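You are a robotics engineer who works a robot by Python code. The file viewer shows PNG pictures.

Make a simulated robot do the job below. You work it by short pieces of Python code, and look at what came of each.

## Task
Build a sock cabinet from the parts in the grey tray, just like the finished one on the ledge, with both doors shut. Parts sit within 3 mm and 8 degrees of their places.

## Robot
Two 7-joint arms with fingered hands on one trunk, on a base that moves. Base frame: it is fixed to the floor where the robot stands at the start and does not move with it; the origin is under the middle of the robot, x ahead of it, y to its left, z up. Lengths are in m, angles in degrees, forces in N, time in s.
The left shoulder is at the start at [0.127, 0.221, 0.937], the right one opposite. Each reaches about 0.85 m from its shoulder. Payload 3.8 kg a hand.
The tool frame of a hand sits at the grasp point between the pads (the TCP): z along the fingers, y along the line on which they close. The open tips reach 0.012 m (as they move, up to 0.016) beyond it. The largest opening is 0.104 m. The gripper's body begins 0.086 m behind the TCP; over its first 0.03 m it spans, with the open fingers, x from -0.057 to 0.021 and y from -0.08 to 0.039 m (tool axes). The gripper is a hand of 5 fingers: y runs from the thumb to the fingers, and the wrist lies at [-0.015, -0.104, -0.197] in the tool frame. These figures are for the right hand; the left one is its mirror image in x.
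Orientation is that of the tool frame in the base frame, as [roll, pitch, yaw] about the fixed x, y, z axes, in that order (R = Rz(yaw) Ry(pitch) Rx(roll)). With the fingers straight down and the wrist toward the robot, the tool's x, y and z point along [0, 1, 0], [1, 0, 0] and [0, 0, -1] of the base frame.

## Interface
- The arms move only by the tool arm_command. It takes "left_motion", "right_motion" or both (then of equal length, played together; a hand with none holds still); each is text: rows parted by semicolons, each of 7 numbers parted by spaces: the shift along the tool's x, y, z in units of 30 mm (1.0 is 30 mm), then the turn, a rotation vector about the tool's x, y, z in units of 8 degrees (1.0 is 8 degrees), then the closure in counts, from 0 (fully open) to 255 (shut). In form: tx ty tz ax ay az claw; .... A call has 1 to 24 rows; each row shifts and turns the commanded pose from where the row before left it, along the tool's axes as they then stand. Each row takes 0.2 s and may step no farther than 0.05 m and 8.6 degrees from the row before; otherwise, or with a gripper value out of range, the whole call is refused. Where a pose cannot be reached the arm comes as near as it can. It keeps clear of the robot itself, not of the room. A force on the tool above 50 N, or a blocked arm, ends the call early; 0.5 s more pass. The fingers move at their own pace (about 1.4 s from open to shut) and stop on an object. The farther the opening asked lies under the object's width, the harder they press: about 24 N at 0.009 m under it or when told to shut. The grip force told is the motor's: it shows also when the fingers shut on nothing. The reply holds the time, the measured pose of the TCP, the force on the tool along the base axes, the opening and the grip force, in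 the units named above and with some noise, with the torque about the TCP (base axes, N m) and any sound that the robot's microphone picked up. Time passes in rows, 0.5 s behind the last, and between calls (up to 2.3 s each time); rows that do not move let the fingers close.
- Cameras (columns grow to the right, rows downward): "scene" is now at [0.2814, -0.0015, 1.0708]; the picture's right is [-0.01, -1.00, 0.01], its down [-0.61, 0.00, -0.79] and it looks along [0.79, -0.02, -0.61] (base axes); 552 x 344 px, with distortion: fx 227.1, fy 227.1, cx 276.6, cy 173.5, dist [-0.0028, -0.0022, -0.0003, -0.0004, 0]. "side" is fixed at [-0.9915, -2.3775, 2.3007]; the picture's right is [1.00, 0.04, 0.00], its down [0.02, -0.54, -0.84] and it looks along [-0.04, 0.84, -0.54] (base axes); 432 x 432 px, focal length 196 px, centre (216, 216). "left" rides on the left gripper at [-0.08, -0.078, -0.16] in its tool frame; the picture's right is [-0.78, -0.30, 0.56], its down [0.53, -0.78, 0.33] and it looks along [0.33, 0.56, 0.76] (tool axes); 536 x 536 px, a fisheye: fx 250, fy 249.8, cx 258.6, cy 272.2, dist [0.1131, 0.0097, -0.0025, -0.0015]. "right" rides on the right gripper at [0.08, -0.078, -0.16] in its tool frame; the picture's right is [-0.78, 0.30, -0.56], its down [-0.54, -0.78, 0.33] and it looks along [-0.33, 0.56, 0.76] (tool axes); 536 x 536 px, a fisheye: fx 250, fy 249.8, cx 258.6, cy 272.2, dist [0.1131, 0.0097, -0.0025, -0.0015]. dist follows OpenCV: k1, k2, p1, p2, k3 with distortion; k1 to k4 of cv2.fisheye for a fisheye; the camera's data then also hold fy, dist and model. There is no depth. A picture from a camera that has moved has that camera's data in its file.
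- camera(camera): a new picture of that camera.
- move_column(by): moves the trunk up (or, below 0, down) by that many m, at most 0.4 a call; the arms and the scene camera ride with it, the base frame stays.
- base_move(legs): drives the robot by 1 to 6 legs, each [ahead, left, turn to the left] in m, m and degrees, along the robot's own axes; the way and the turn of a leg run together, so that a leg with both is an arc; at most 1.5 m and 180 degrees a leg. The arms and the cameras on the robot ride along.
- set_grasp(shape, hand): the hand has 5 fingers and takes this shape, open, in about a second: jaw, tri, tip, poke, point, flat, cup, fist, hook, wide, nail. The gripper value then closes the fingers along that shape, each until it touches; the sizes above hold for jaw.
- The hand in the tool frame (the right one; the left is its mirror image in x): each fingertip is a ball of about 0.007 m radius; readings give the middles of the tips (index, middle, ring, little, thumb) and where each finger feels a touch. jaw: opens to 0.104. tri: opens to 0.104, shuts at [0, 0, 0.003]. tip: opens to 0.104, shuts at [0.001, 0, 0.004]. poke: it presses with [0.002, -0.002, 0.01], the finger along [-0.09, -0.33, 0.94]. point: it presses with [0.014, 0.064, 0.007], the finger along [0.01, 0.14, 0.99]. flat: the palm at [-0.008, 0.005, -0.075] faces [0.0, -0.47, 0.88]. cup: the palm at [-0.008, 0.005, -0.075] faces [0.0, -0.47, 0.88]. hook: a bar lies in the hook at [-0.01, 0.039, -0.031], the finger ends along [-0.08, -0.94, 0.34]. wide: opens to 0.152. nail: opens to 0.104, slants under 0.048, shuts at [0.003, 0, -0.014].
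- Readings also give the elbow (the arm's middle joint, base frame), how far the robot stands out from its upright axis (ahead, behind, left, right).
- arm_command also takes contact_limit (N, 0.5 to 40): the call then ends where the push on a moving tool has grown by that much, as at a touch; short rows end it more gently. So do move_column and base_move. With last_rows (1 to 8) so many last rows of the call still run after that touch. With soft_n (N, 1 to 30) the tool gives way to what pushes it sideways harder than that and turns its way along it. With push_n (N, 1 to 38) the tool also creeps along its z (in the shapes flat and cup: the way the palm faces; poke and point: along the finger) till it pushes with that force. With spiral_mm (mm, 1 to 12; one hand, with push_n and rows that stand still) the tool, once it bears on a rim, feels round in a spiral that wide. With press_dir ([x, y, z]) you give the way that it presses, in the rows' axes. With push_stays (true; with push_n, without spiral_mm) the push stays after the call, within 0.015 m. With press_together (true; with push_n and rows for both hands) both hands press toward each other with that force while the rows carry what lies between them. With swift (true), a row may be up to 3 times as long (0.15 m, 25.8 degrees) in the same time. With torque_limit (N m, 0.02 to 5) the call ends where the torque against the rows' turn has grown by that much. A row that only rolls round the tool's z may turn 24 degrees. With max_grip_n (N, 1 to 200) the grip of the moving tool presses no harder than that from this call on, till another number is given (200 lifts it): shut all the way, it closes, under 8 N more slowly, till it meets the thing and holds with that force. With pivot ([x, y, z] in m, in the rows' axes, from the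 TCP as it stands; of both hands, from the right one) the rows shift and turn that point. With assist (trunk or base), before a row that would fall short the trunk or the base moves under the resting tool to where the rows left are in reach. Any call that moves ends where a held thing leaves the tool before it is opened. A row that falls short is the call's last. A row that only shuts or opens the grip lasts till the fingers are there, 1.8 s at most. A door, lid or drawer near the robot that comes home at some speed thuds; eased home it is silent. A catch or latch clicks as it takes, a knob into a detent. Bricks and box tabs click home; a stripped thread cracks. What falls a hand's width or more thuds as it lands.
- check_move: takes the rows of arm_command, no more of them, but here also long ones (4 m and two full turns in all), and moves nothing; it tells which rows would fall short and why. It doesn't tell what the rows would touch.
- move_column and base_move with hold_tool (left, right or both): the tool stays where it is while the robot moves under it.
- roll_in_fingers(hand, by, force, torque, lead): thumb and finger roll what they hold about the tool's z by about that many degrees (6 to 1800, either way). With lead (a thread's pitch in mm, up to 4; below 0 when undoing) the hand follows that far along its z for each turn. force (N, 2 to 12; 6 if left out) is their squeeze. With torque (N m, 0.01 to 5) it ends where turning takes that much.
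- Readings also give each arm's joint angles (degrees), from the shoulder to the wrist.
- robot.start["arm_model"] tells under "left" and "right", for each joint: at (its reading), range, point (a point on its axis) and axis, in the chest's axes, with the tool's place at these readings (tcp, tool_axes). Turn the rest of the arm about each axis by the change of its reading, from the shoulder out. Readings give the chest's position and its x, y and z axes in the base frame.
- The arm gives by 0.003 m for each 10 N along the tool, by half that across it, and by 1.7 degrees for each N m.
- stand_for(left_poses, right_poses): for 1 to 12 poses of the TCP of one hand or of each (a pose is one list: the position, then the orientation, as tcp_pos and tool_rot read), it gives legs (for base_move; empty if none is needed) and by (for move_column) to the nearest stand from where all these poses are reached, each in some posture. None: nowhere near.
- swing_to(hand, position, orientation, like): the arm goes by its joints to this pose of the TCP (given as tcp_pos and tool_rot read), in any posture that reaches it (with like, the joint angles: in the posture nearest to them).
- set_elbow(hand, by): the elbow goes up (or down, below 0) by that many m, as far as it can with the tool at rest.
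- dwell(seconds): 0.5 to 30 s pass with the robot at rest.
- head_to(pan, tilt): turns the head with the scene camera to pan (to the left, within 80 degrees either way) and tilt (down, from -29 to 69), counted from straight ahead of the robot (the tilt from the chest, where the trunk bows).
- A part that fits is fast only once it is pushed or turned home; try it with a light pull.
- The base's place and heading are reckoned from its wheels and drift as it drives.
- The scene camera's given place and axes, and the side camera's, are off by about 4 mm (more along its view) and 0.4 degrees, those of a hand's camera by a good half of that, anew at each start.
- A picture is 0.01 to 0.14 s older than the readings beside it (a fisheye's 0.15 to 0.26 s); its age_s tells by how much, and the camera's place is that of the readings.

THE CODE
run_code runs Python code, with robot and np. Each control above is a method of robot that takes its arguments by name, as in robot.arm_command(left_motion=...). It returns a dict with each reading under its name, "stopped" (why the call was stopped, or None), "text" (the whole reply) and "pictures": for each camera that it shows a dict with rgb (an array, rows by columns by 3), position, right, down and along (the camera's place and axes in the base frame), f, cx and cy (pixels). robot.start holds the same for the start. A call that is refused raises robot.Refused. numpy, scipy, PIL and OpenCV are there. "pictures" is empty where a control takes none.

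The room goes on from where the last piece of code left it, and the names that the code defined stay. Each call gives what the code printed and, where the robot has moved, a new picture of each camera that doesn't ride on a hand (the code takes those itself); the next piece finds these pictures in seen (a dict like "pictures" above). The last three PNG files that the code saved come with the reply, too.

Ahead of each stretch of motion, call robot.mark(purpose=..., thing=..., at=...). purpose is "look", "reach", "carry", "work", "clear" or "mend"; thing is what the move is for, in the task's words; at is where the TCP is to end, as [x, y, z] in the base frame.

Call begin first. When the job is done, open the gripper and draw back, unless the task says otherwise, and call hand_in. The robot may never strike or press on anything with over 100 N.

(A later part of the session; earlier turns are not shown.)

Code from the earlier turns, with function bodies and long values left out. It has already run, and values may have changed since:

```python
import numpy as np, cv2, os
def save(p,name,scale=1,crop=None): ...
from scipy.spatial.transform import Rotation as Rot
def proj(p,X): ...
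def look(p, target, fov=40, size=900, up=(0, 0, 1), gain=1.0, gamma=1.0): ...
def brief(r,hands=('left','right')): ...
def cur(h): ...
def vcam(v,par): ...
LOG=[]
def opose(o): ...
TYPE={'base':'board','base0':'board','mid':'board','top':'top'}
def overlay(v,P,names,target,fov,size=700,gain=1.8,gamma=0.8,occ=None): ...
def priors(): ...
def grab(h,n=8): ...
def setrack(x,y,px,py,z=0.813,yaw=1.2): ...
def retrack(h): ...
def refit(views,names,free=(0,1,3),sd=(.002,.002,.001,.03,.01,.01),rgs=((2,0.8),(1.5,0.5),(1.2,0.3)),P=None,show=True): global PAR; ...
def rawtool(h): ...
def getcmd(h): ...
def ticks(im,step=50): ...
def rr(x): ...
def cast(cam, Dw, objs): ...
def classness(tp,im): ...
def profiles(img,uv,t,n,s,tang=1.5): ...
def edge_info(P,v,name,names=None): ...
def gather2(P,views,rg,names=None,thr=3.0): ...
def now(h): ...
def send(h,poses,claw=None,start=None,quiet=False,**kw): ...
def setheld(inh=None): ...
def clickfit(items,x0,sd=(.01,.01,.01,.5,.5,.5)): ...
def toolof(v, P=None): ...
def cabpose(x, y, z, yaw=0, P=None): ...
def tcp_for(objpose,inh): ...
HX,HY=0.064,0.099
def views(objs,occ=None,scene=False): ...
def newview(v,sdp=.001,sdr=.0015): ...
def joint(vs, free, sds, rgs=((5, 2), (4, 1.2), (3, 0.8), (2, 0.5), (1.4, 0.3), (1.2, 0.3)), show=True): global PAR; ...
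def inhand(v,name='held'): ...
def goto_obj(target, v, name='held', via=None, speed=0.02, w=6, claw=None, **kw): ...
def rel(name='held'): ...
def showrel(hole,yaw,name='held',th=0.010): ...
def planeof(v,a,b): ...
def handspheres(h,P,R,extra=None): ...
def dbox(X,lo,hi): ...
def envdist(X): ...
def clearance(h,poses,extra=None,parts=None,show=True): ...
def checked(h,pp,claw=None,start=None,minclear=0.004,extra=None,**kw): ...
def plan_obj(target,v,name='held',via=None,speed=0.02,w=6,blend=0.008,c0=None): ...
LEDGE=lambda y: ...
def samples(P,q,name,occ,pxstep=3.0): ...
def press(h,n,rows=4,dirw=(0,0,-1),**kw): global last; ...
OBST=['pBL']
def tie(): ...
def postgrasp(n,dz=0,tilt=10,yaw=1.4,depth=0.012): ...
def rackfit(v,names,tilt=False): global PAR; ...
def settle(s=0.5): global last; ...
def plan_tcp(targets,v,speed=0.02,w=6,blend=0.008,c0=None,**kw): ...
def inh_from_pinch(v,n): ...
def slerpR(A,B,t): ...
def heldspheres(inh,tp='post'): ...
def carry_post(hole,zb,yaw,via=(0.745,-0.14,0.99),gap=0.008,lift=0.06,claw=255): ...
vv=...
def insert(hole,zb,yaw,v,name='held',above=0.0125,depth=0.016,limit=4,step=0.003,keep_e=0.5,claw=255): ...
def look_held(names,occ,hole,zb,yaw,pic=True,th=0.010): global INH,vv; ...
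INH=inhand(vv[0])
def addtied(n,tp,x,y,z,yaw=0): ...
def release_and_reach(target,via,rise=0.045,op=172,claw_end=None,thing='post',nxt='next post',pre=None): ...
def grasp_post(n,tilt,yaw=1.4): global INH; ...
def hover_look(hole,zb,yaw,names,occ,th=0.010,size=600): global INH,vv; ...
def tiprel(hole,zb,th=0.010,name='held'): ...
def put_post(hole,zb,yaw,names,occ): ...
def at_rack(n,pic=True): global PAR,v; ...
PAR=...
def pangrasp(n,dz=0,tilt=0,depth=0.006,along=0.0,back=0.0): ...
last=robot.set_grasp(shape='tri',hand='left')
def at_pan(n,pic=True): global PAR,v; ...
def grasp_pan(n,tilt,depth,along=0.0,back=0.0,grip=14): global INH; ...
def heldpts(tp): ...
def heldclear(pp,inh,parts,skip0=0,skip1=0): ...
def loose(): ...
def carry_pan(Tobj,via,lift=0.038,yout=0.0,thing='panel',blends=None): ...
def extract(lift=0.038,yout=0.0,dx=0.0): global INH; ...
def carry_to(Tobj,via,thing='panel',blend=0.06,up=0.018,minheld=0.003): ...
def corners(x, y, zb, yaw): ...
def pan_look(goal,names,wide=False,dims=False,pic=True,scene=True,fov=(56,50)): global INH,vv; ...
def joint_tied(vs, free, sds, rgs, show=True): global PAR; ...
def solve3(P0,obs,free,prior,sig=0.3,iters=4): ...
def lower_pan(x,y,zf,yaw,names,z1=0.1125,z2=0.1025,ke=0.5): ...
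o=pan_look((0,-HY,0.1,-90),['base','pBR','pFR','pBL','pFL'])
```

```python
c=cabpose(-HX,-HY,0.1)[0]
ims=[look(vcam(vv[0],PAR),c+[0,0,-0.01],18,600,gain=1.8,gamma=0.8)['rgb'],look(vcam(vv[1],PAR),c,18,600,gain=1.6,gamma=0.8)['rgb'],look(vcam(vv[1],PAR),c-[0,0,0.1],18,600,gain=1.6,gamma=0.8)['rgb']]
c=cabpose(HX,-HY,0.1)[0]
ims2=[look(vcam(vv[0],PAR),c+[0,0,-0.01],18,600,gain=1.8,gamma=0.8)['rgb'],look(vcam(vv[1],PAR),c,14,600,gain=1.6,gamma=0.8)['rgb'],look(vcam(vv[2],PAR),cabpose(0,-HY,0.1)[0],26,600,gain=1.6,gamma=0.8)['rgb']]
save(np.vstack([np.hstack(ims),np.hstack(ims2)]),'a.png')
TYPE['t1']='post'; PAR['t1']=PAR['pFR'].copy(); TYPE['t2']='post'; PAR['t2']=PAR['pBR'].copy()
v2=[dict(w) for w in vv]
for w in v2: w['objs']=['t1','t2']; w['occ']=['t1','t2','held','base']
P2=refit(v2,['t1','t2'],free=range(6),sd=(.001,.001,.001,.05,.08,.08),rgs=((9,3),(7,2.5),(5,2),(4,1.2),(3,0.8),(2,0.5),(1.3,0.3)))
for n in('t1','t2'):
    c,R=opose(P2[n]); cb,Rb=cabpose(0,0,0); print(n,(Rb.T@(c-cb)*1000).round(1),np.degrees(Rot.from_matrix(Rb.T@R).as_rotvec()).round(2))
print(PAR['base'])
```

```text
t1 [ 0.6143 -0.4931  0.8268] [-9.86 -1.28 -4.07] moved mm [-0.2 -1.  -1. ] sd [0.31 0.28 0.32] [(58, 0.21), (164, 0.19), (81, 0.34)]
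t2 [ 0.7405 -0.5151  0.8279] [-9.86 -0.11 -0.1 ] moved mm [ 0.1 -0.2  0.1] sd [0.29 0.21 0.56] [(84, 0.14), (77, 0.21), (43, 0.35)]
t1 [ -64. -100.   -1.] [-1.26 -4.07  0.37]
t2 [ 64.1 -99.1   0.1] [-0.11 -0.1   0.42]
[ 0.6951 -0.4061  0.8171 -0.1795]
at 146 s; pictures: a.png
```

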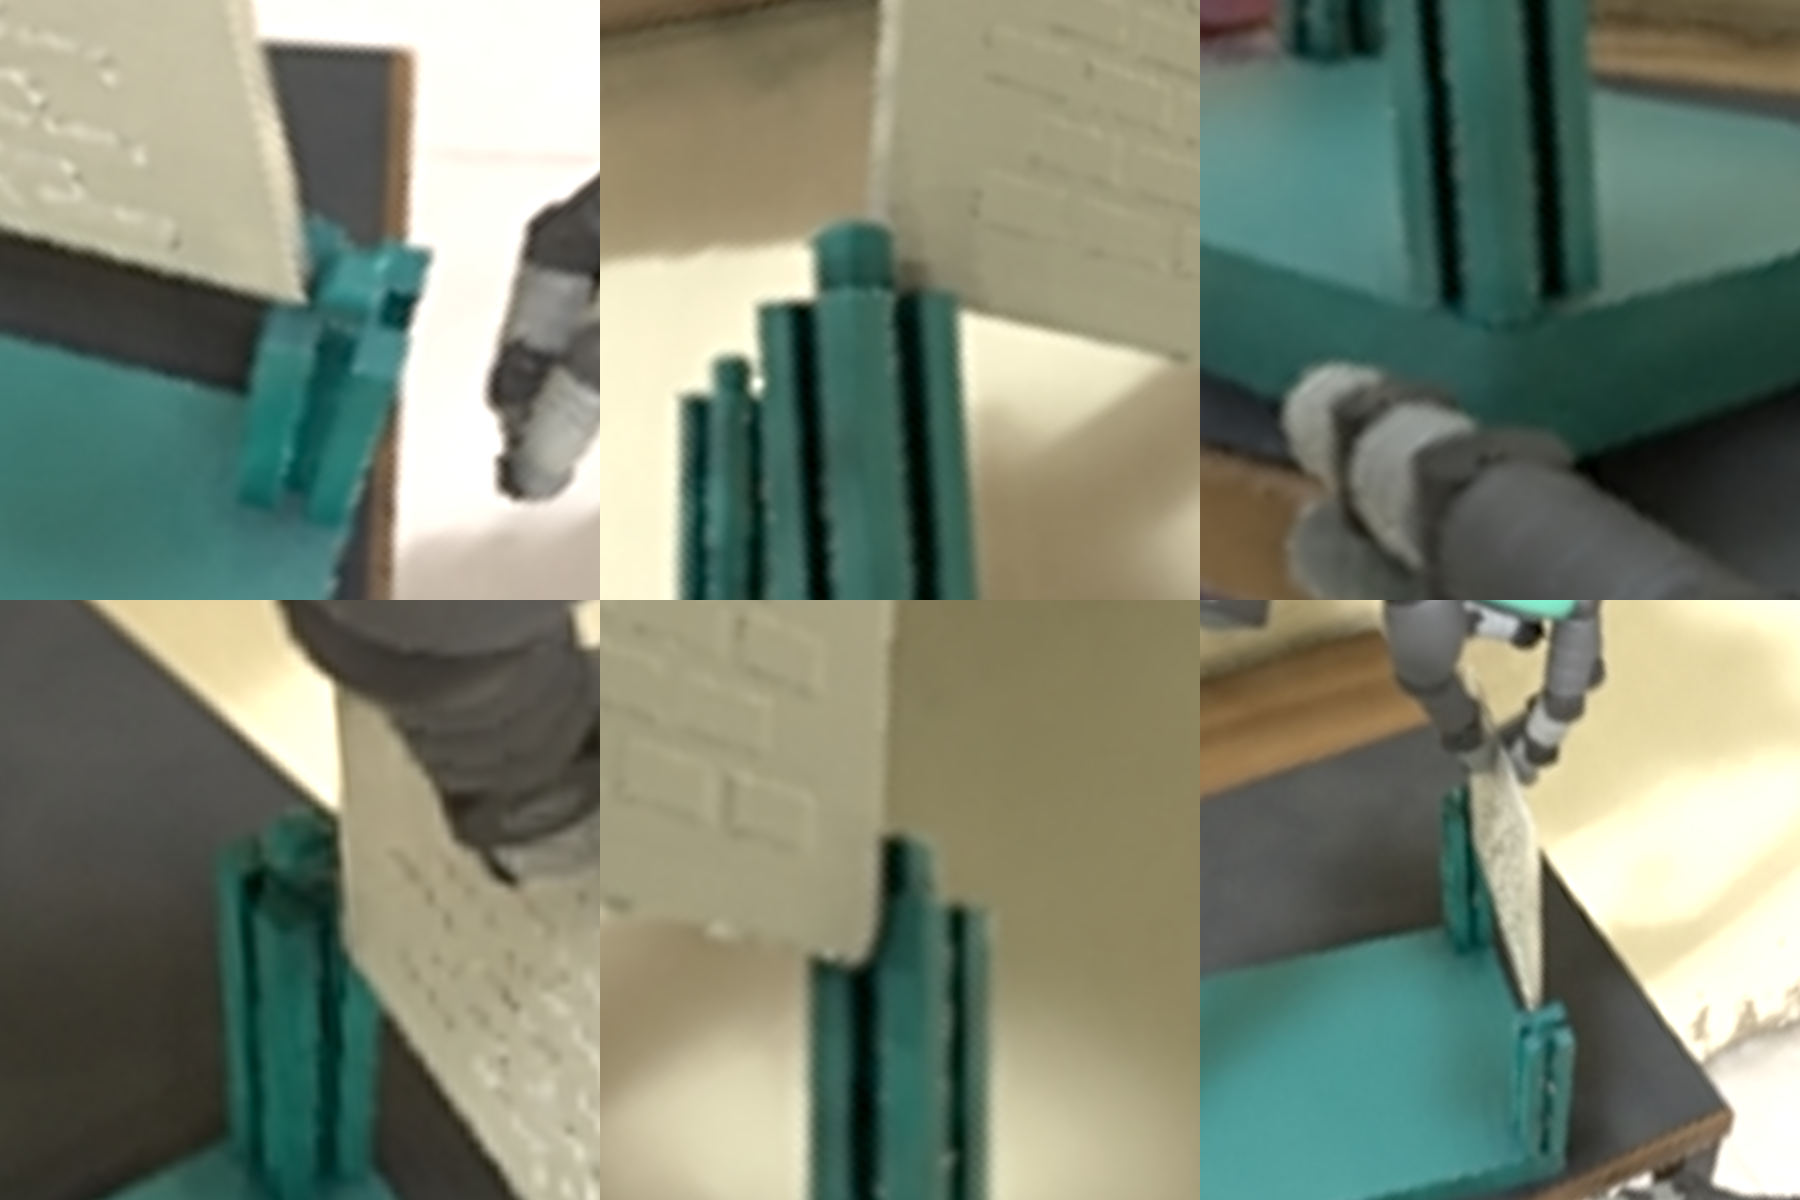

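```python
c,Ro=opose(PAR['held'])
pp,c0=plan_obj(cabpose(0,-HY,0.1135,-90),vv[0],via=[(c+[0,0,0.014],Ro)],speed=0.006,w=2.5,blend=0.004)
robot.mark(purpose='mend',thing='side panel off the post top',at=pp[-1][0].tolist())
r=checked('left',pp+[pp[-1]],255,start=c0)
o=pan_look((0,-HY,0.1,-90),['base','pBR','pFR','pBL','pFL'],wide=True)
```

```text
clear mm: poster 104 (row 1, s2), ledge 105 (row 0, s0), pFR 140 (row 0, s7)
t=147.1 stopped=None
L pos [0.6773, -0.5009, 1.0374] rot [177.9, -9.6, -10.8] F [-0.5, 1.9, -1.0] T [0.05, -0.05, -0.01] w 0.0001 gf 13.3 q [55.6, 29.4, -46.4, 105.0, 70.2, -77.9, -27.4] elbow [0.5802, -0.1057, 1.0957]
left_touch: [[-0.009, 0.0024, 0.0046], [0.008, 0.0029, 0.0045], -, -, [-0.0001, -0.0021, 0.0024]]
left joints allow a turn about the tool's z of: [160.0, -100.0]
stops so far: 2
  err mm [-0.2  1.1  1.1] deg [ 0.    0.13 -0.09]
held [ 0.6847 -0.5023  0.9414] [-100.57    4.79    0.82] moved [ 7.1 -0.3 -0.3] sd [0.55 0.55 0.55]
base [ 0.6951 -0.4062  0.8182] [-10.21] moved [ 0.  -0.1  1.1] sd [0.53 0.54 0.53]
  view left [ 0.4  0.2  1.6  0.3  0.6 -2.4] [('held', 108, 0.16), ('base', 78, 0.16), ('pBR', 94, 0.22), ('pFR', 82, 0.18), ('pBL', 142, 0.1), ('pFL', 52, 0.23)]
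  view right [-1.   1.  -0.2  0.5  0.3 -0.7] [('held', 147, 0.24), ('base', 61, 0.11), ('pBR', 92, 0.17), ('pFR', 180, 0.21), ('pBL', 86, 0.13), ('pFL', 123, 0.16)]
  view scene [ 0.  -0.1  0.2 -0.1  0.2  0.2] [('held', 56, 0.31), ('base', 72, 0.13), ('pBR', 57, 0.39), ('pFR', 99, 0.27), ('pBL', 63, 0.22), ('pFL', 81, 0.22)]
lower corners off mm [[-3.03, 6.97, 7.58], [-2.16, 6.55, 17.44]] rot [ 4.79  0.8  -0.39]
at 147 s; pictures: scene, side, a.png
```

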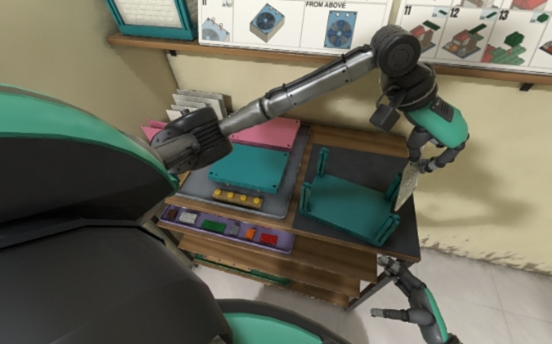

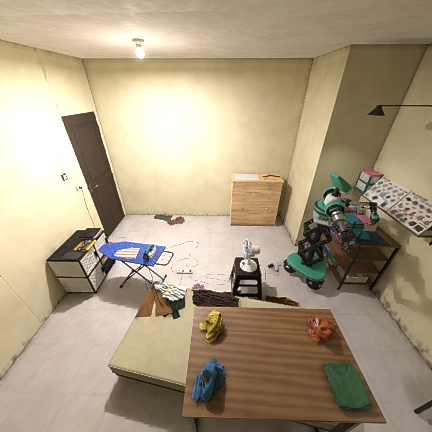

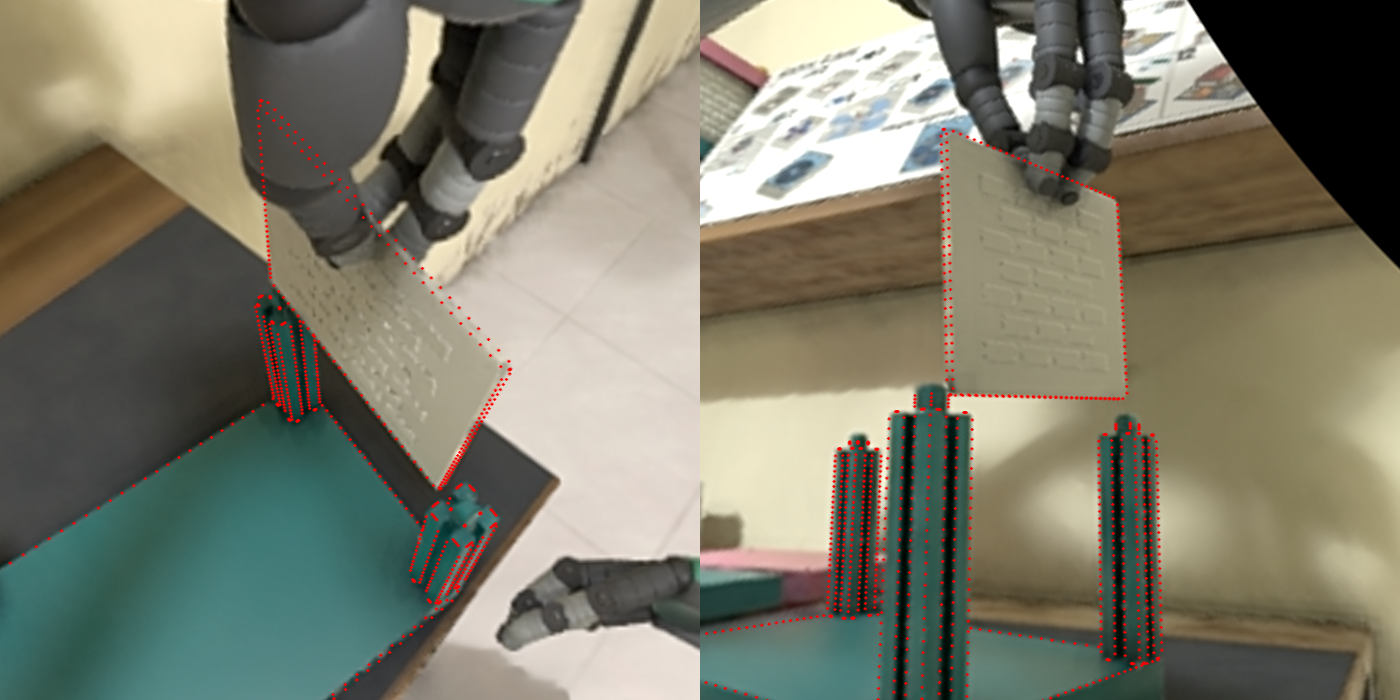

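```python
def zoomc(goal,fov=13,size=450):
    x,y,zb,yaw=goal; L=PAR[TYPE['held']][1]; rows=[]
    for w in vv[:2]:
        ims=[]
        for s in(-1,1):
            c=cabpose(x,y,zb,yaw); c=c[0]+c[1]@np.array([0,s*L/2,0]); nm=['held']+[k for k in w['objs'] if k!='held']
            ims+=[look(vcam(w,PAR),c,fov,size,gain=1.8,gamma=0.8)['rgb'],overlay(w,PAR,nm,c,fov,size,occ=w['occ'])]
        rows.append(np.hstack(ims))
    save(np.vstack(rows),'b.png')
LOW=['base','pBR','pFR','pBL','pFL']
c0=now('left'); e=cur('left')[0]-c0[0]
pp,_=plan_obj(cabpose(0,-HY,0.1115,-90),vv[0],speed=0.004,w=2.2,c0=c0)
pp=[(P+0.4*e*(i+1)/len(pp),R) for i,(P,R) in enumerate(pp)]
dn=[(pp[-1][0]-[0,0,0.0025*k],pp[-1][1]) for k in (1,2,3)]
robot.mark(purpose='carry',thing='side panel into the grooves of the right posts',at=dn[-1][0].tolist())
r=send('left',pp+dn,255,start=c0,contact_limit=2)
o=pan_look((0,-HY,0.1,-90),LOW,pic=False); zoomc((0,-HY,0.1,-90))
```

```text
t=148.9 stopped=None
L pos [0.6785, -0.5032, 1.0296] rot [177.0, -4.8, -10.4] F [-0.1, 0.6, -0.5] T [0.0, 0.02, 0.0] w 0.0001 gf 14.3 q [55.4, 28.1, -45.8, 101.1, 73.3, -78.5, -28.0] elbow [0.5794, -0.1083, 1.0915]
left_touch: [[-0.01, 0.0024, 0.0037], [0.0085, 0.0012, 0.0037], -, -, [-0.0006, -0.0013, 0.0029]]
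left joints allow a turn about the tool's z of: [150.0, -100.0]
stops so far: 2
  err mm [ 0.2 -0.2  1.1] deg [-0.11  0.16 -0.17]
lower corners off mm [[0.99, 0.41, 4.89], [-0.54, 0.39, 5.62]] rot [0.36 0.09 0.74]
at 149 s; pictures: scene, side, b.png
```

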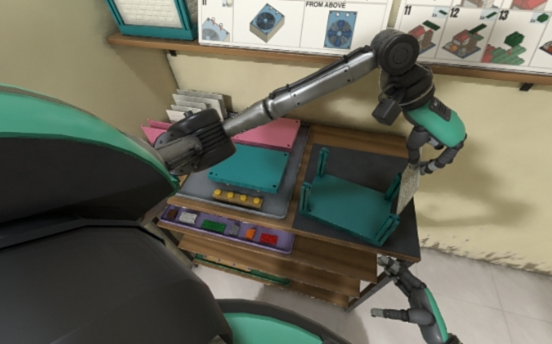

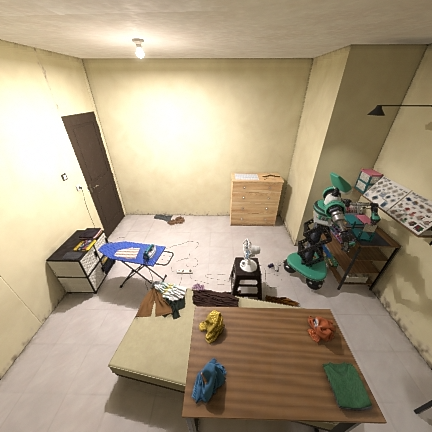

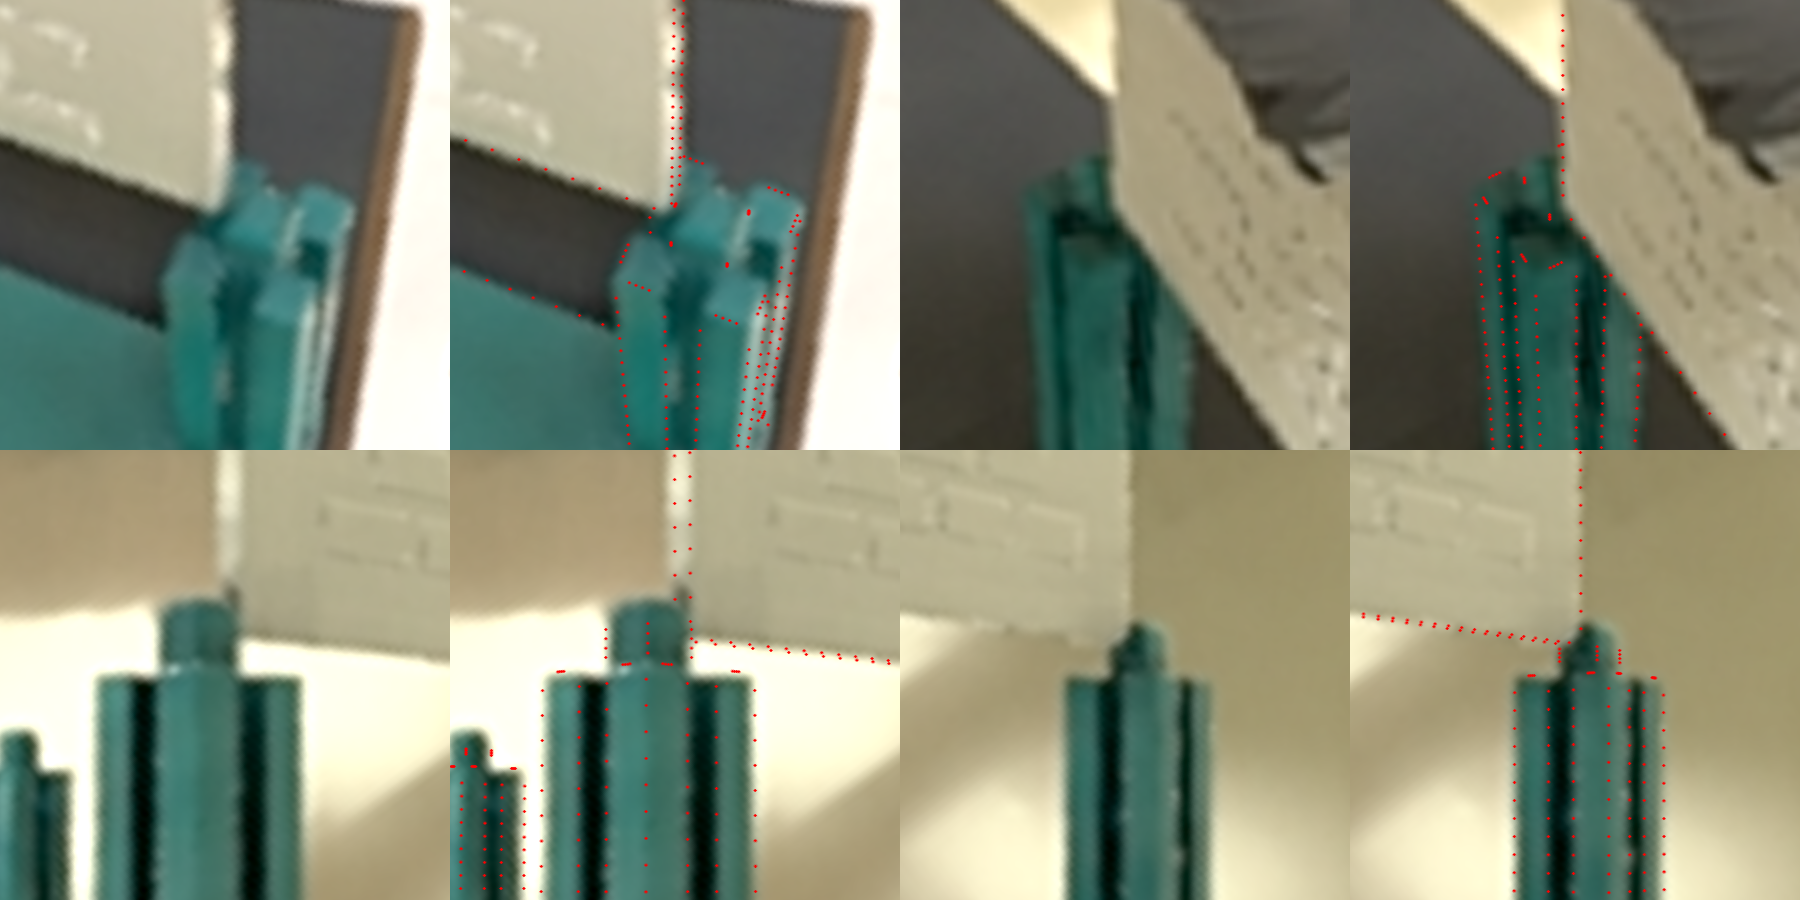

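```python
from scipy.ndimage import map_coordinates
def profile(w,c,R,zs,half=0.012,step=0.0001):
    # brightness across a vertical line (c,R: frame; along its z), in mm at right angles to the view
    q=vcam(w,PAR); d=c-q['position']; u=np.cross(d,R[:,2]); u/=np.linalg.norm(u); s=np.arange(-half,half,step)
    X=c+s[None,:,None]*u+np.array(zs)[:,None,None]*R[:,2]; px=proj(q,X.reshape(-1,3))
    im=q['rgb'].astype(float); out=np.stack([map_coordinates(im[...,k],[px[:,1],px[:,0]],order=3).reshape(len(zs),-1) for k in range(3)],-1)
    return s,out,u
def plotprof(items,fn='a.png',H=260,W=1200):
    ims=[]
    for s,o,marks,title in items:
        m=o.mean(0); im=np.full((H,W,3),255,np.uint8); strip=cv2.resize(np.clip(o*1.5,0,255).astype(np.uint8),(W,60)); im[:60]=strip
        X=lambda t:int((t-s[0])/(s[-1]-s[0])*(W-1)); lo,hi=m.min(),m.max()
        for t in np.arange(np.ceil(s[0]*1000),s[-1]*1000): cv2.line(im,(X(t/1000),60),(X(t/1000),H),(225,225,225),1); cv2.putText(im,'%d'%t,(X(t/1000)-6,H-3),0,0.35,(0,0,0),1)
        for k,col in enumerate([(255,0,0),(0,160,0),(0,0,255)]): cv2.polylines(im,[np.array([[X(a),int(H-15-(b-lo)/(hi-lo)*(H-80))] for a,b in zip(s,m[:,k])])],False,col,1)
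        for t in marks: cv2.line(im,(X(t),50),(X(t),H-12),(255,0,255),1)
        cv2.putText(im,title,(5,75),0,0.5,(0,0,0),1); ims.append(im)
    save(np.vstack(ims),fn)
items=[]
c,R=opose(PAR['held']); t,L,H=PAR['side']
for i,w in enumerate(vv):
    c1=c+R@np.array([0,-L/2,0]); s,o,u=profile(w,c1,R,np.linspace(0.02,0.06,80) if i!=1 else np.linspace(0.012,0.03,80))
    items.append((s,o,[u@R[:,0]*t/2*k for k in(-1,1)],'%s front edge, across.u %.2f along.u %.2f'%(w['cam'],u@R[:,0],u@R[:,1])))
c,R=opose(PAR['pFR']); s,o,u=profile(vv[1],c,R,np.linspace(0.02,0.05,80),half=0.018)
items.append((s,o,[u@R@np.array([a,b,0]) for a,b in [(-.01,.01),(-.01,.0026),(-.01,-.0026),(-.01,-.01),(-.0026,-.01),(.0026,-.01),(.01,-.01)]],'post FR from right %.2f %.2f'%(u@R[:,0],u@R[:,1])))
plotprof(items)
```

```text
at 149 s; pictures: a.png
```

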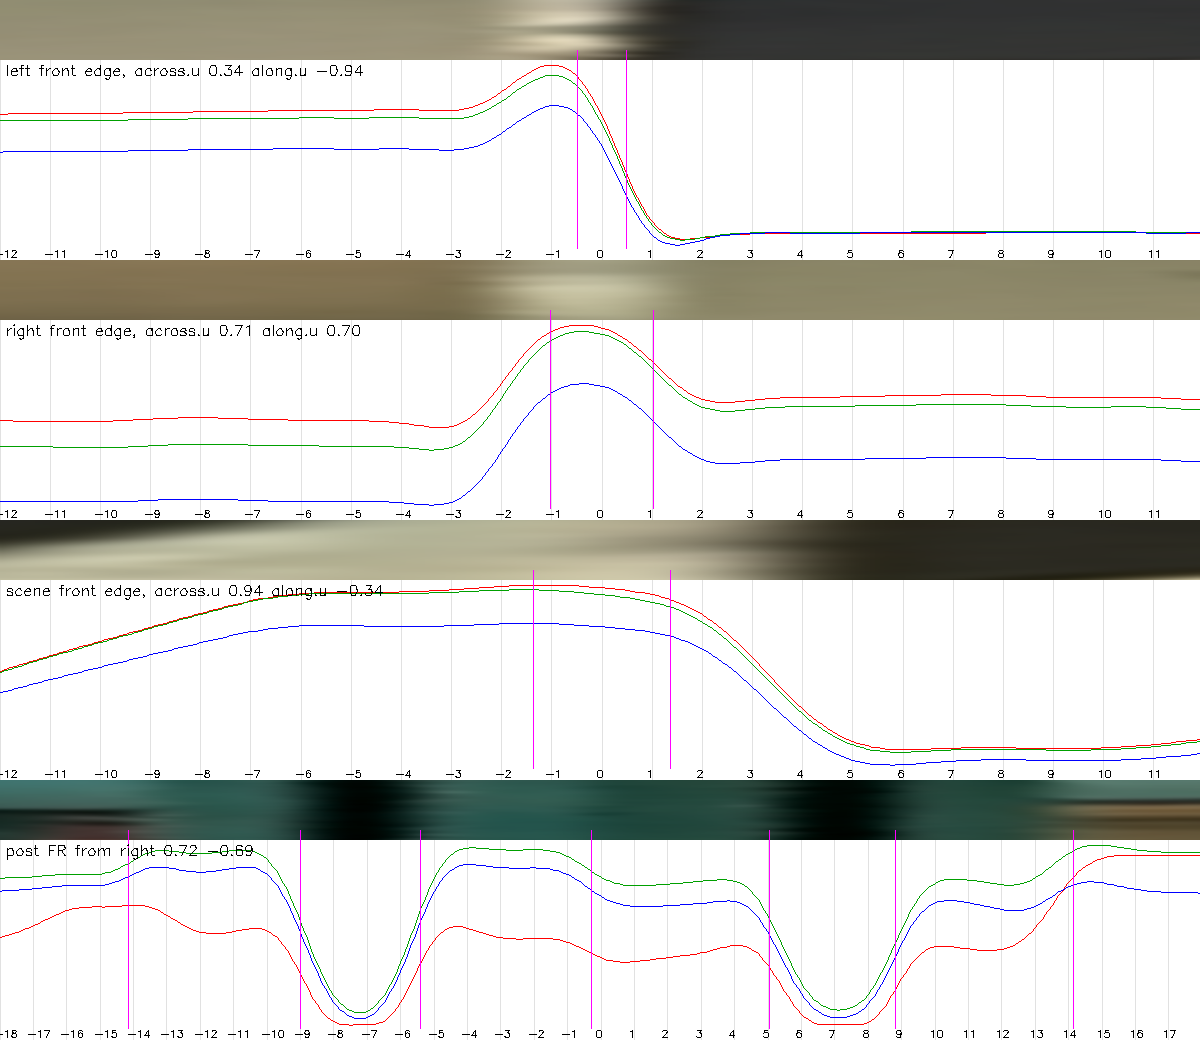

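```python
PAR['side'][0]=0.004; PAR['back'][0]=0.004
o=pan_look((0,-HY,0.1,-90),LOW,pic=False,dims=True); print(PAR['side'])
obs=gather2(PAR,vv,1.5)
print(obs[0][1], [type(a) for a in obs[0]])
```

```text
lower corners off mm [[0.96, 0.19, 5.05], [-0.44, 0.18, 5.79]] rot [0.36 0.06 0.68]
[0.0032 0.1178 0.0985]
held [<class 'dict'>, <class 'str'>, <class 'numpy.ndarray'>, <class 'numpy.ndarray'>, <class 'numpy.ndarray'>, <class 'numpy.ndarray'>, <class 'numpy.ndarray'>]
at 149 s; pictures: none, as the robot has not moved
```

```python
PAR['side'][:]=[0.0032,0.1179,0.0987]; PAR['back'][0]=0.0032
def fine(goal,dz,names,bias=(0,0),tilt=None,limit=2.0,step=0.002,yawgain=1.0,pic=True,purpose='carry',thing='panel into its grooves'):
    # shift and yaw the held panel so that its lower edge lies on the goal line, then go down by dz
    x,y,zb,yaw=goal; G,Rg=cabpose(x,y,zb,yaw); c,Ro=opose(PAR['held']); d=Rg.T@(c-G); rv=np.degrees(Rot.from_matrix(Rg.T@Ro).as_rotvec())
    dR=Rot.from_rotvec(np.radians(Rg@np.array([0 if tilt is None else tilt-rv[0],0,-rv[2]*yawgain]))).as_matrix()
    Pm,Rm=toolof(vv[0]); cn=c-Rg@np.array([d[0]-bias[0],d[1]-bias[1],0]); Pn=cn+dR@(Pm-c); c0=now('left'); T=(c0[0]+Pn-Pm,dR@c0[1])
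    n=max(1,int(np.ceil(abs(dz)/step))); pp=[(T[0]-[0,0,min(dz,0.0006)],T[1])]+([(T[0]-[0,0,dz*k/n],T[1]) for k in range(1,n+1)] if abs(dz)>0.0006 else [])
    robot.mark(purpose=purpose,thing=thing,at=pp[-1][0].tolist())
    r=send('left',pp,255,start=c0,contact_limit=limit,quiet=True); print('t',r['time_s'],'stopped',r['stopped'],'F',r['left_ft_force'],'T',r['left_ft_torque'],'err',((cur('left')[0]-pp[-1][0])*1000).round(1))
    o=pan_look(goal,names,pic=False)
    if pic: zoomc(goal)
    return o
G=(0,-HY,0.1,-90)
o=fine(G,0.0035,LOW)
```

```text
t 149.9 stopped None F [-0.5, -0.2, -0.1] T [0.03, -0.02, 0.04] err [ 0.   0.2 -0.3]
lower corners off mm [[4.04, -0.06, 1.65], [-1.71, -0.2, 2.14]] rot [0.23 0.03 2.79]
at 150 s; pictures: scene, side, b.png
```

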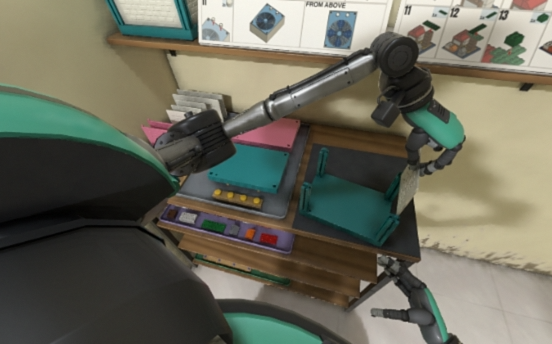

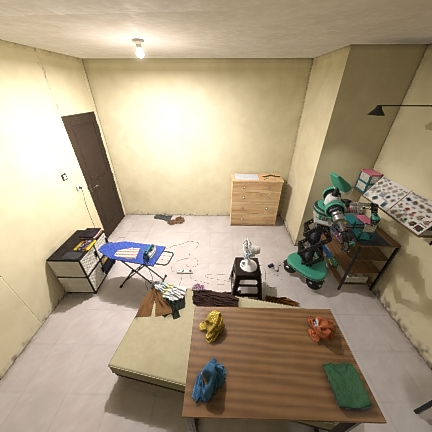

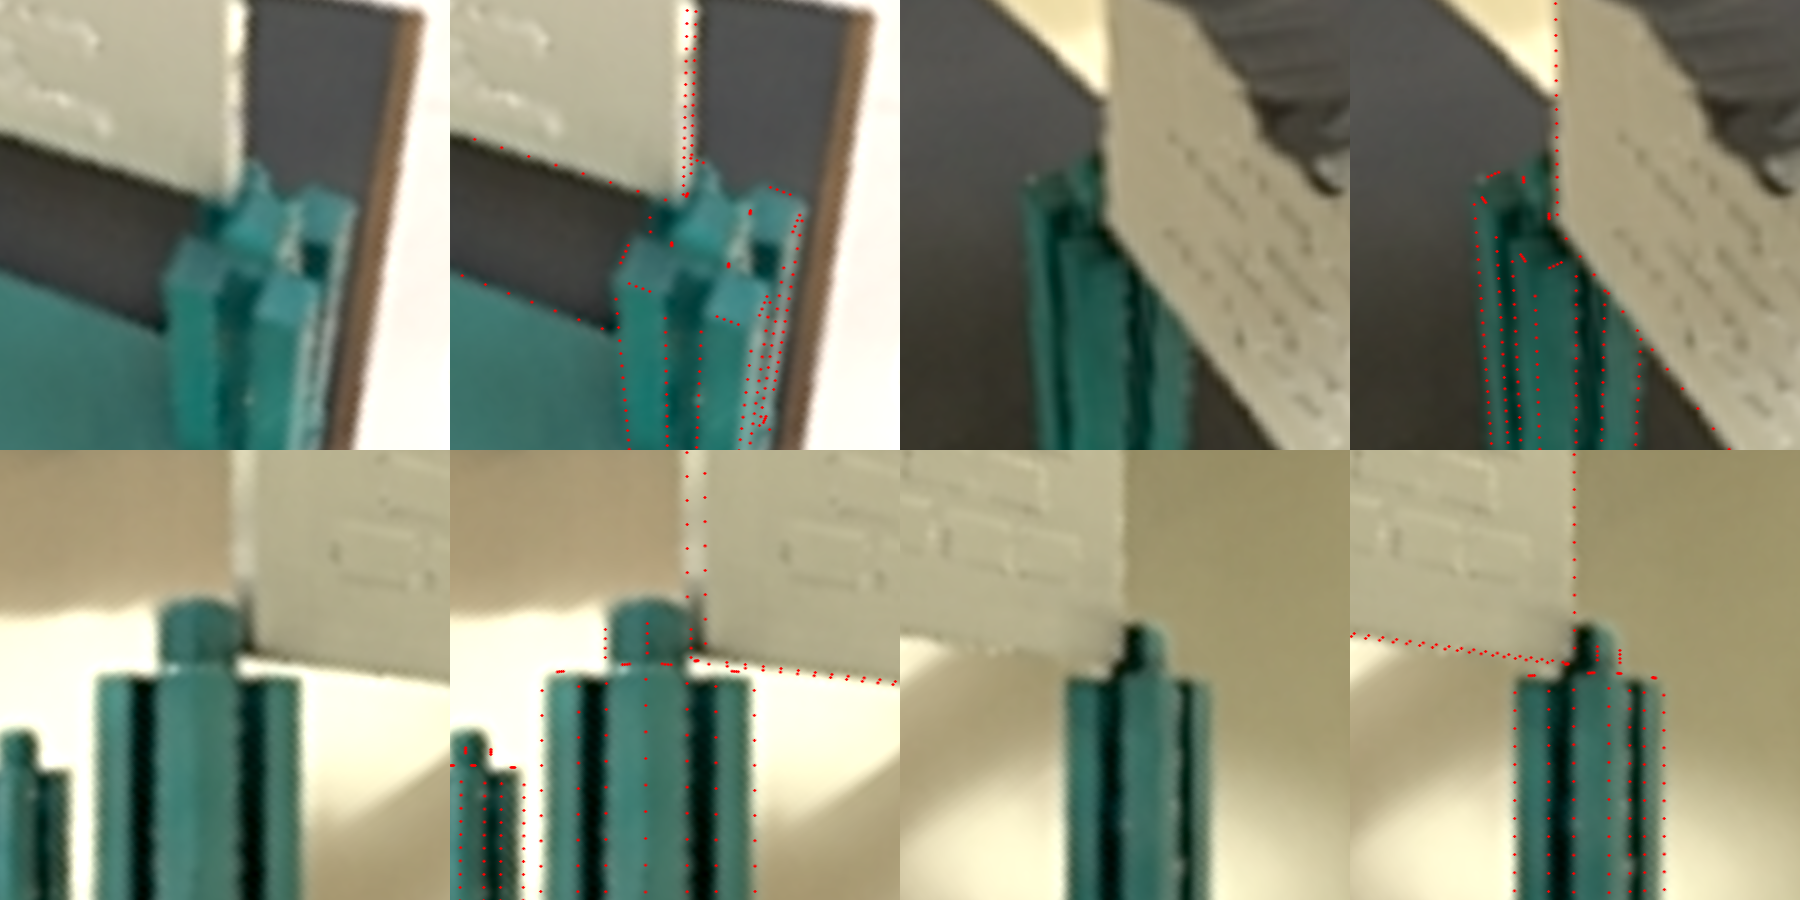

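```python
for r in LOG[-9:]:
    print(r['time_s'],r['left_tool_rot'],r['left_grip_force'],r['left_grip_width'],np.array(r['left_fingertips'])[[0,1,4]].tolist(),[l for l in r['text'].split('\n') if 'left_touch' in l])
def inh_only(show=True):
    global PAR,INH
    setheld(); w=dict(p=grab('left',4),cam='left',old=0,occ=['held']+OBST,objs=['held'])
    PAR=refit([w],['held'],free=(0,1,3,4,5),sd=(.003,.003,.001,.05,.02,.03),rgs=((5,2),(4,1.2),(3,0.8),(2,0.6),(1.3,0.3)),show=False); return inhand(w)
I0=inh_only()
for k in range(3):
    settle(0.5); I=inh_only()
    print(last['time_s'],((I[0]-I0[0])*1000).round(2),np.degrees(Rot.from_matrix(I[1]@I0[1].T).as_rotvec()).round(2),last['left_grip_force'],np.array(last['left_fingertips'])[[0,1,4]].tolist(),[l for l in last['text'].split('\n') if 'left_touch' in l])
```

```text
134.1 [-180.0, -4.3, 91.3] 0.1 0.014 [[-0.0076, 0.0136, 0.0036], [0.0089, 0.0129, 0.003], [0.0002, -0.0148, 0.0036]] ['left_touch: [-, [0.008, 0.034, -0.0011], -, -, -]']
135.4 [-179.8, -4.2, 91.2] 13.8 0.0001 [[-0.0092, 0.0065, 0.004], [0.0089, 0.0075, 0.0036], [0.0003, -0.008, 0.0035]] ['left_touch: [[-0.0091, 0.0023, 0.0046], [0.0094, 0.0015, 0.0038], -, -, [-0.0002, -0.0025, 0.0029]]']
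137.9 [180.0, -4.0, 91.2] 13.9 0.0001 [[-0.0082, 0.0071, 0.0039], [0.0112, 0.0056, 0.0032], [0.0003, -0.008, 0.0035]] ['left_touch: [[-0.0081, 0.0033, 0.0038], [0.0089, 0.0019, 0.004], -, -, [0.0002, -0.0022, 0.003]]']
142.4 [179.0, -4.0, -13.0] 14.3 0.0001 [[-0.0082, 0.0071, 0.0039], [0.0101, 0.007, 0.0043], [-0.0001, -0.0057, 0.0036]] ['left_touch: [[-0.0083, 0.0033, 0.0037], [0.009, 0.0025, 0.005], -, -, [0.0005, -0.0019, 0.0028]]']
144.1 [178.2, -4.6, -13.0] 13.6 0.0001 [[-0.0082, 0.0071, 0.0039], [0.0101, 0.007, 0.0043], [-0.0001, -0.0057, 0.0036]] ['left_touch: [[-0.0084, 0.0025, 0.0036], [0.0094, 0.0018, 0.0036], -, -, [0.0005, -0.0018, 0.0032]]']
145.5 [177.5, -4.3, -13.4] 14.0 0.0001 [[-0.009, 0.0071, 0.0036], [0.0074, 0.0075, 0.0048], [-0.0001, -0.0057, 0.0036]] ['left_touch: [[-0.0085, 0.0014, 0.0035], [0.0079, 0.0017, 0.004], -, -, [0.0004, -0.0018, 0.0031]]']
147.1 [177.9, -9.6, -10.8] 13.3 0.0001 [[-0.009, 0.0071, 0.0036], [0.0074, 0.0075, 0.0048], [-0.0001, -0.0057, 0.0036]] ['left_touch: [[-0.009, 0.0024, 0.0046], [0.008, 0.0029, 0.0045], -, -, [-0.0001, -0.0021, 0.0024]]']
148.9 [177.0, -4.8, -10.4] 14.3 0.0001 [[-0.009, 0.0071, 0.0036], [0.0074, 0.0075, 0.0048], [-0.0001, -0.0057, 0.0036]] ['left_touch: [[-0.01, 0.0024, 0.0037], [0.0085, 0.0012, 0.0037], -, -, [-0.0006, -0.0013, 0.0029]]']
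149.9 [177.0, -4.9, -10.8] 13.9 0.0001 [[-0.0077, 0.0077, 0.0039], [0.0074, 0.0075, 0.0048], [-0.0013, -0.0059, 0.0037]] ['left_touch: [[-0.0088, 0.0027, 0.0037], [0.0077, 0.002, 0.0042], -, -, [0.0002, -0.0012, 0.0033]]']
150.4 [ 0.11 -0.    0.01] [-0.    0.09 -0.03] 13.9 [[-0.0077, 0.0077, 0.0039], [0.0074, 0.0075, 0.0048], [-0.0013, -0.0059, 0.0037]] ['left_touch: [[-0.009, 0.0025, 0.0043], [0.0074, 0.0024, 0.0036], -, -, [0.0002, -0.001, 0.0032]]']
150.9 [0.12 0.   0.01] [ 0.01  0.05 -0.03] 14.0 [[-0.0077, 0.0077, 0.0039], [0.0074, 0.0075, 0.0048], [-0.0013, -0.0059, 0.0037]] ['left_touch: [[-0.009, 0.0029, 0.0041], [0.008, 0.0024, 0.0045], -, -, [0.0002, -0.0005, 0.002]]']
151.4 [0.12 0.   0.01] [ 0.    0.08 -0.02] 13.8 [[-0.0077, 0.0077, 0.0039], [0.0074, 0.0075, 0.0048], [-0.0013, -0.0059, 0.0037]] ['left_touch: [[-0.0095, 0.0029, 0.0037], [0.0079, 0.0014, 0.0038], -, -, [-0.0002, -0.0008, 0.0028]]']
at 151 s; pictures: scene, side
```

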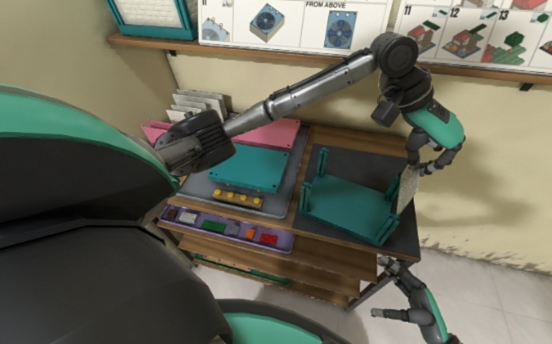

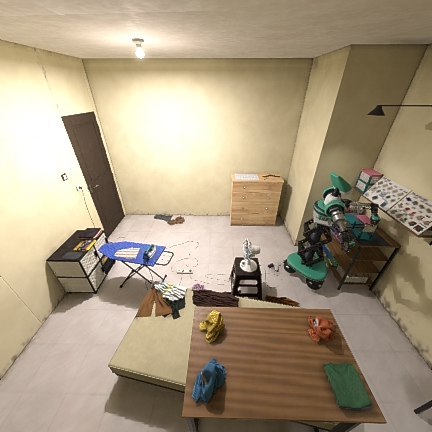

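```python
o=pan_look(G,LOW,pic=False)
o=fine(G,0.0005,LOW)
```

```text
lower corners off mm [[3.63, 0.86, 0.57], [-2.18, 0.72, 0.97]] rot [0.19 0.04 2.83]
t 152.0 stopped None F [-0.1, -0.5, -0.6] T [0.0, -0.03, 0.02] err [ 1.3 -0.  -0.2]
lower corners off mm [[-0.53, 1.01, -0.14], [-2.17, 1.0, 0.03]] rot [0.08 0.16 0.79]
at 152 s; pictures: scene, side, b.png
```

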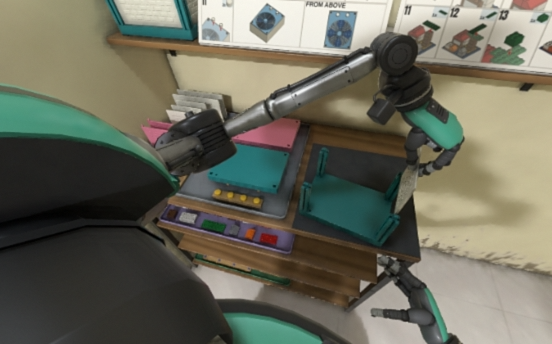

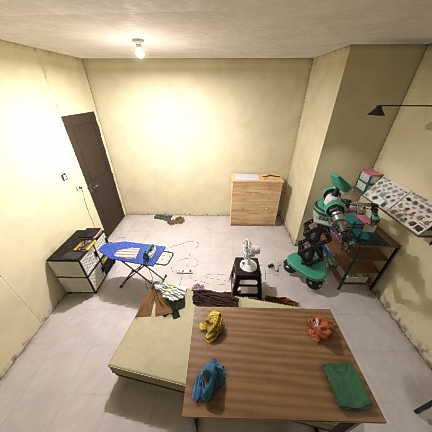

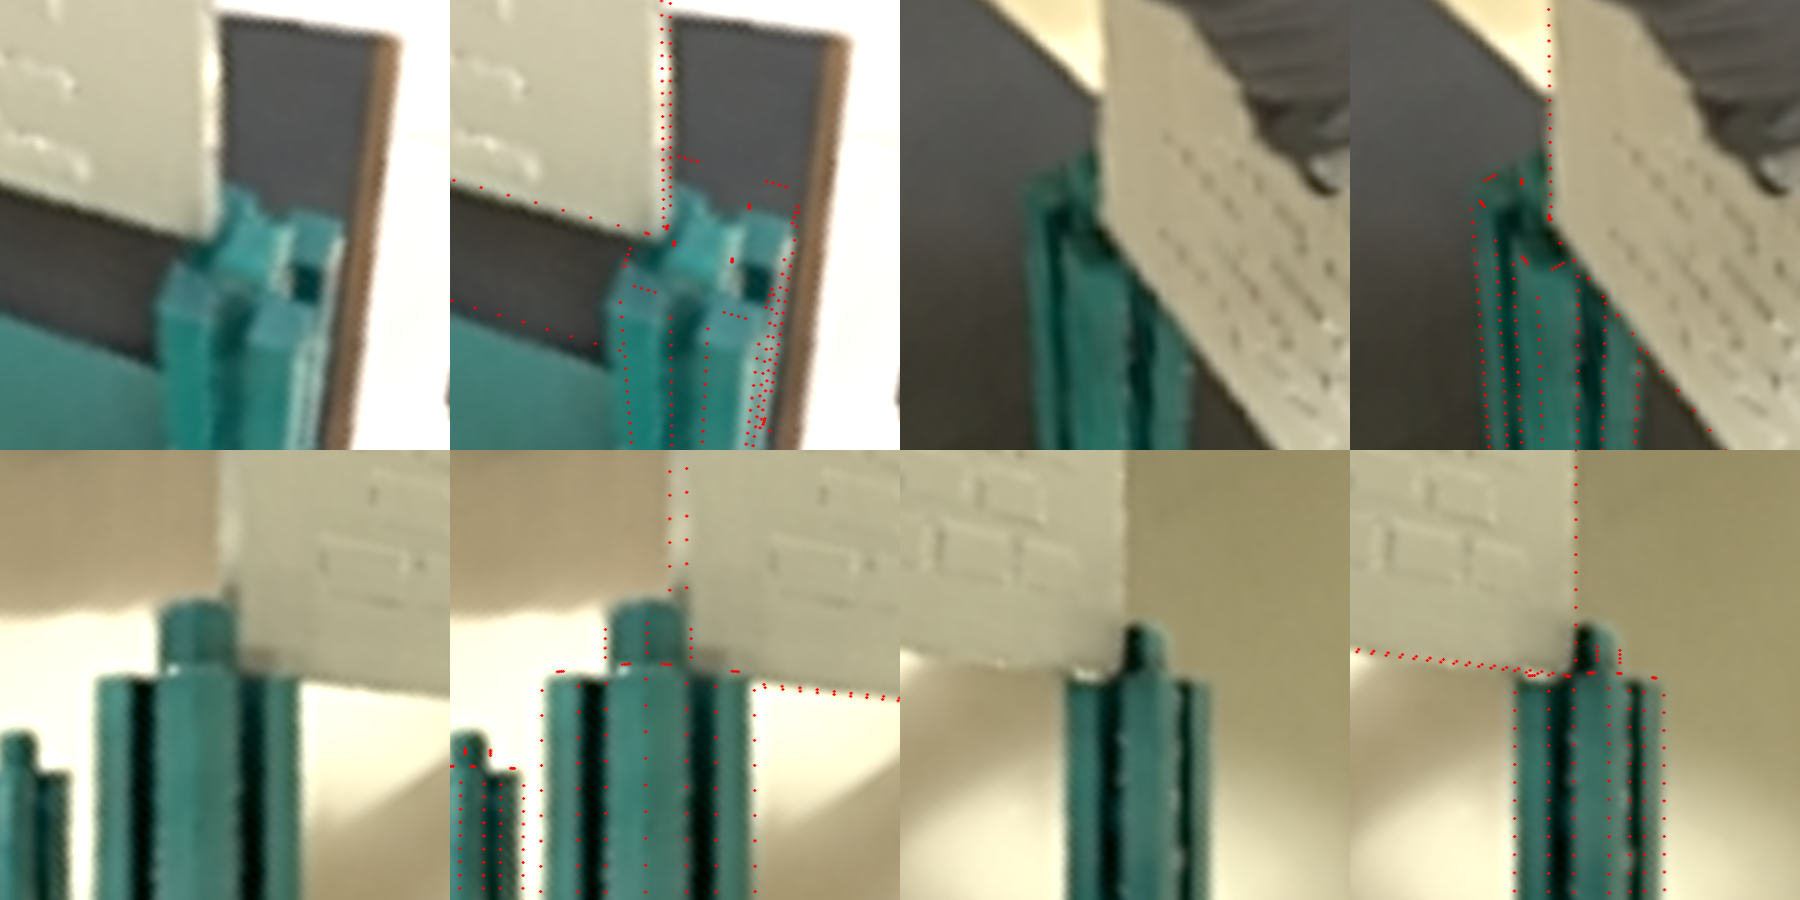

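```python
settle(0.5)
o=pan_look(G,LOW,pic=False,wide=True); zoomc(G); print(vv[0]['p'].get('age_s'),last['left_ft_force'],last['left_ft_torque'])
```

```text
held [ 0.6789 -0.5034  0.9289] [-100.55    0.82    0.29] moved [0.4 0.6 0.7] sd [0.55 0.55 0.55]
base [ 0.6955 -0.4066  0.8181] [-10.19] moved [0.2 0.3 0.3] sd [0.53 0.54 0.53]
  view left [ 0.2  0.3  1.   0.6 -0.5 -0.9] [('held', 110, 0.19), ('base', 80, 0.11), ('pBR', 91, 0.18), ('pFR', 87, 0.32), ('pBL', 98, 0.08), ('pFL', 48, 0.29)]
  view right [-0.7  0.6 -0.4  0.3  0.5 -0.9] [('held', 135, 0.21), ('base', 69, 0.1), ('pBR', 95, 0.18), ('pFR', 200, 0.22), ('pBL', 91, 0.13), ('pFL', 112, 0.15)]
  view scene [ 0.5 -0.2 -0.  -0.   0.1 -0.2] [('held', 56, 0.18), ('base', 78, 0.15), ('pBR', 55, 0.3), ('pFR', 99, 0.31), ('pBL', 68, 0.2), ('pFL', 81, 0.22)]
lower corners off mm [[-1.09, 0.81, -0.77], [-0.34, 0.79, 0.93]] rot [ 0.82  0.28 -0.36]
0.231 [1.0, 0.1, -1.2] [0.0, 0.0, 0.0]
at 152 s; pictures: scene, side, b.png
```

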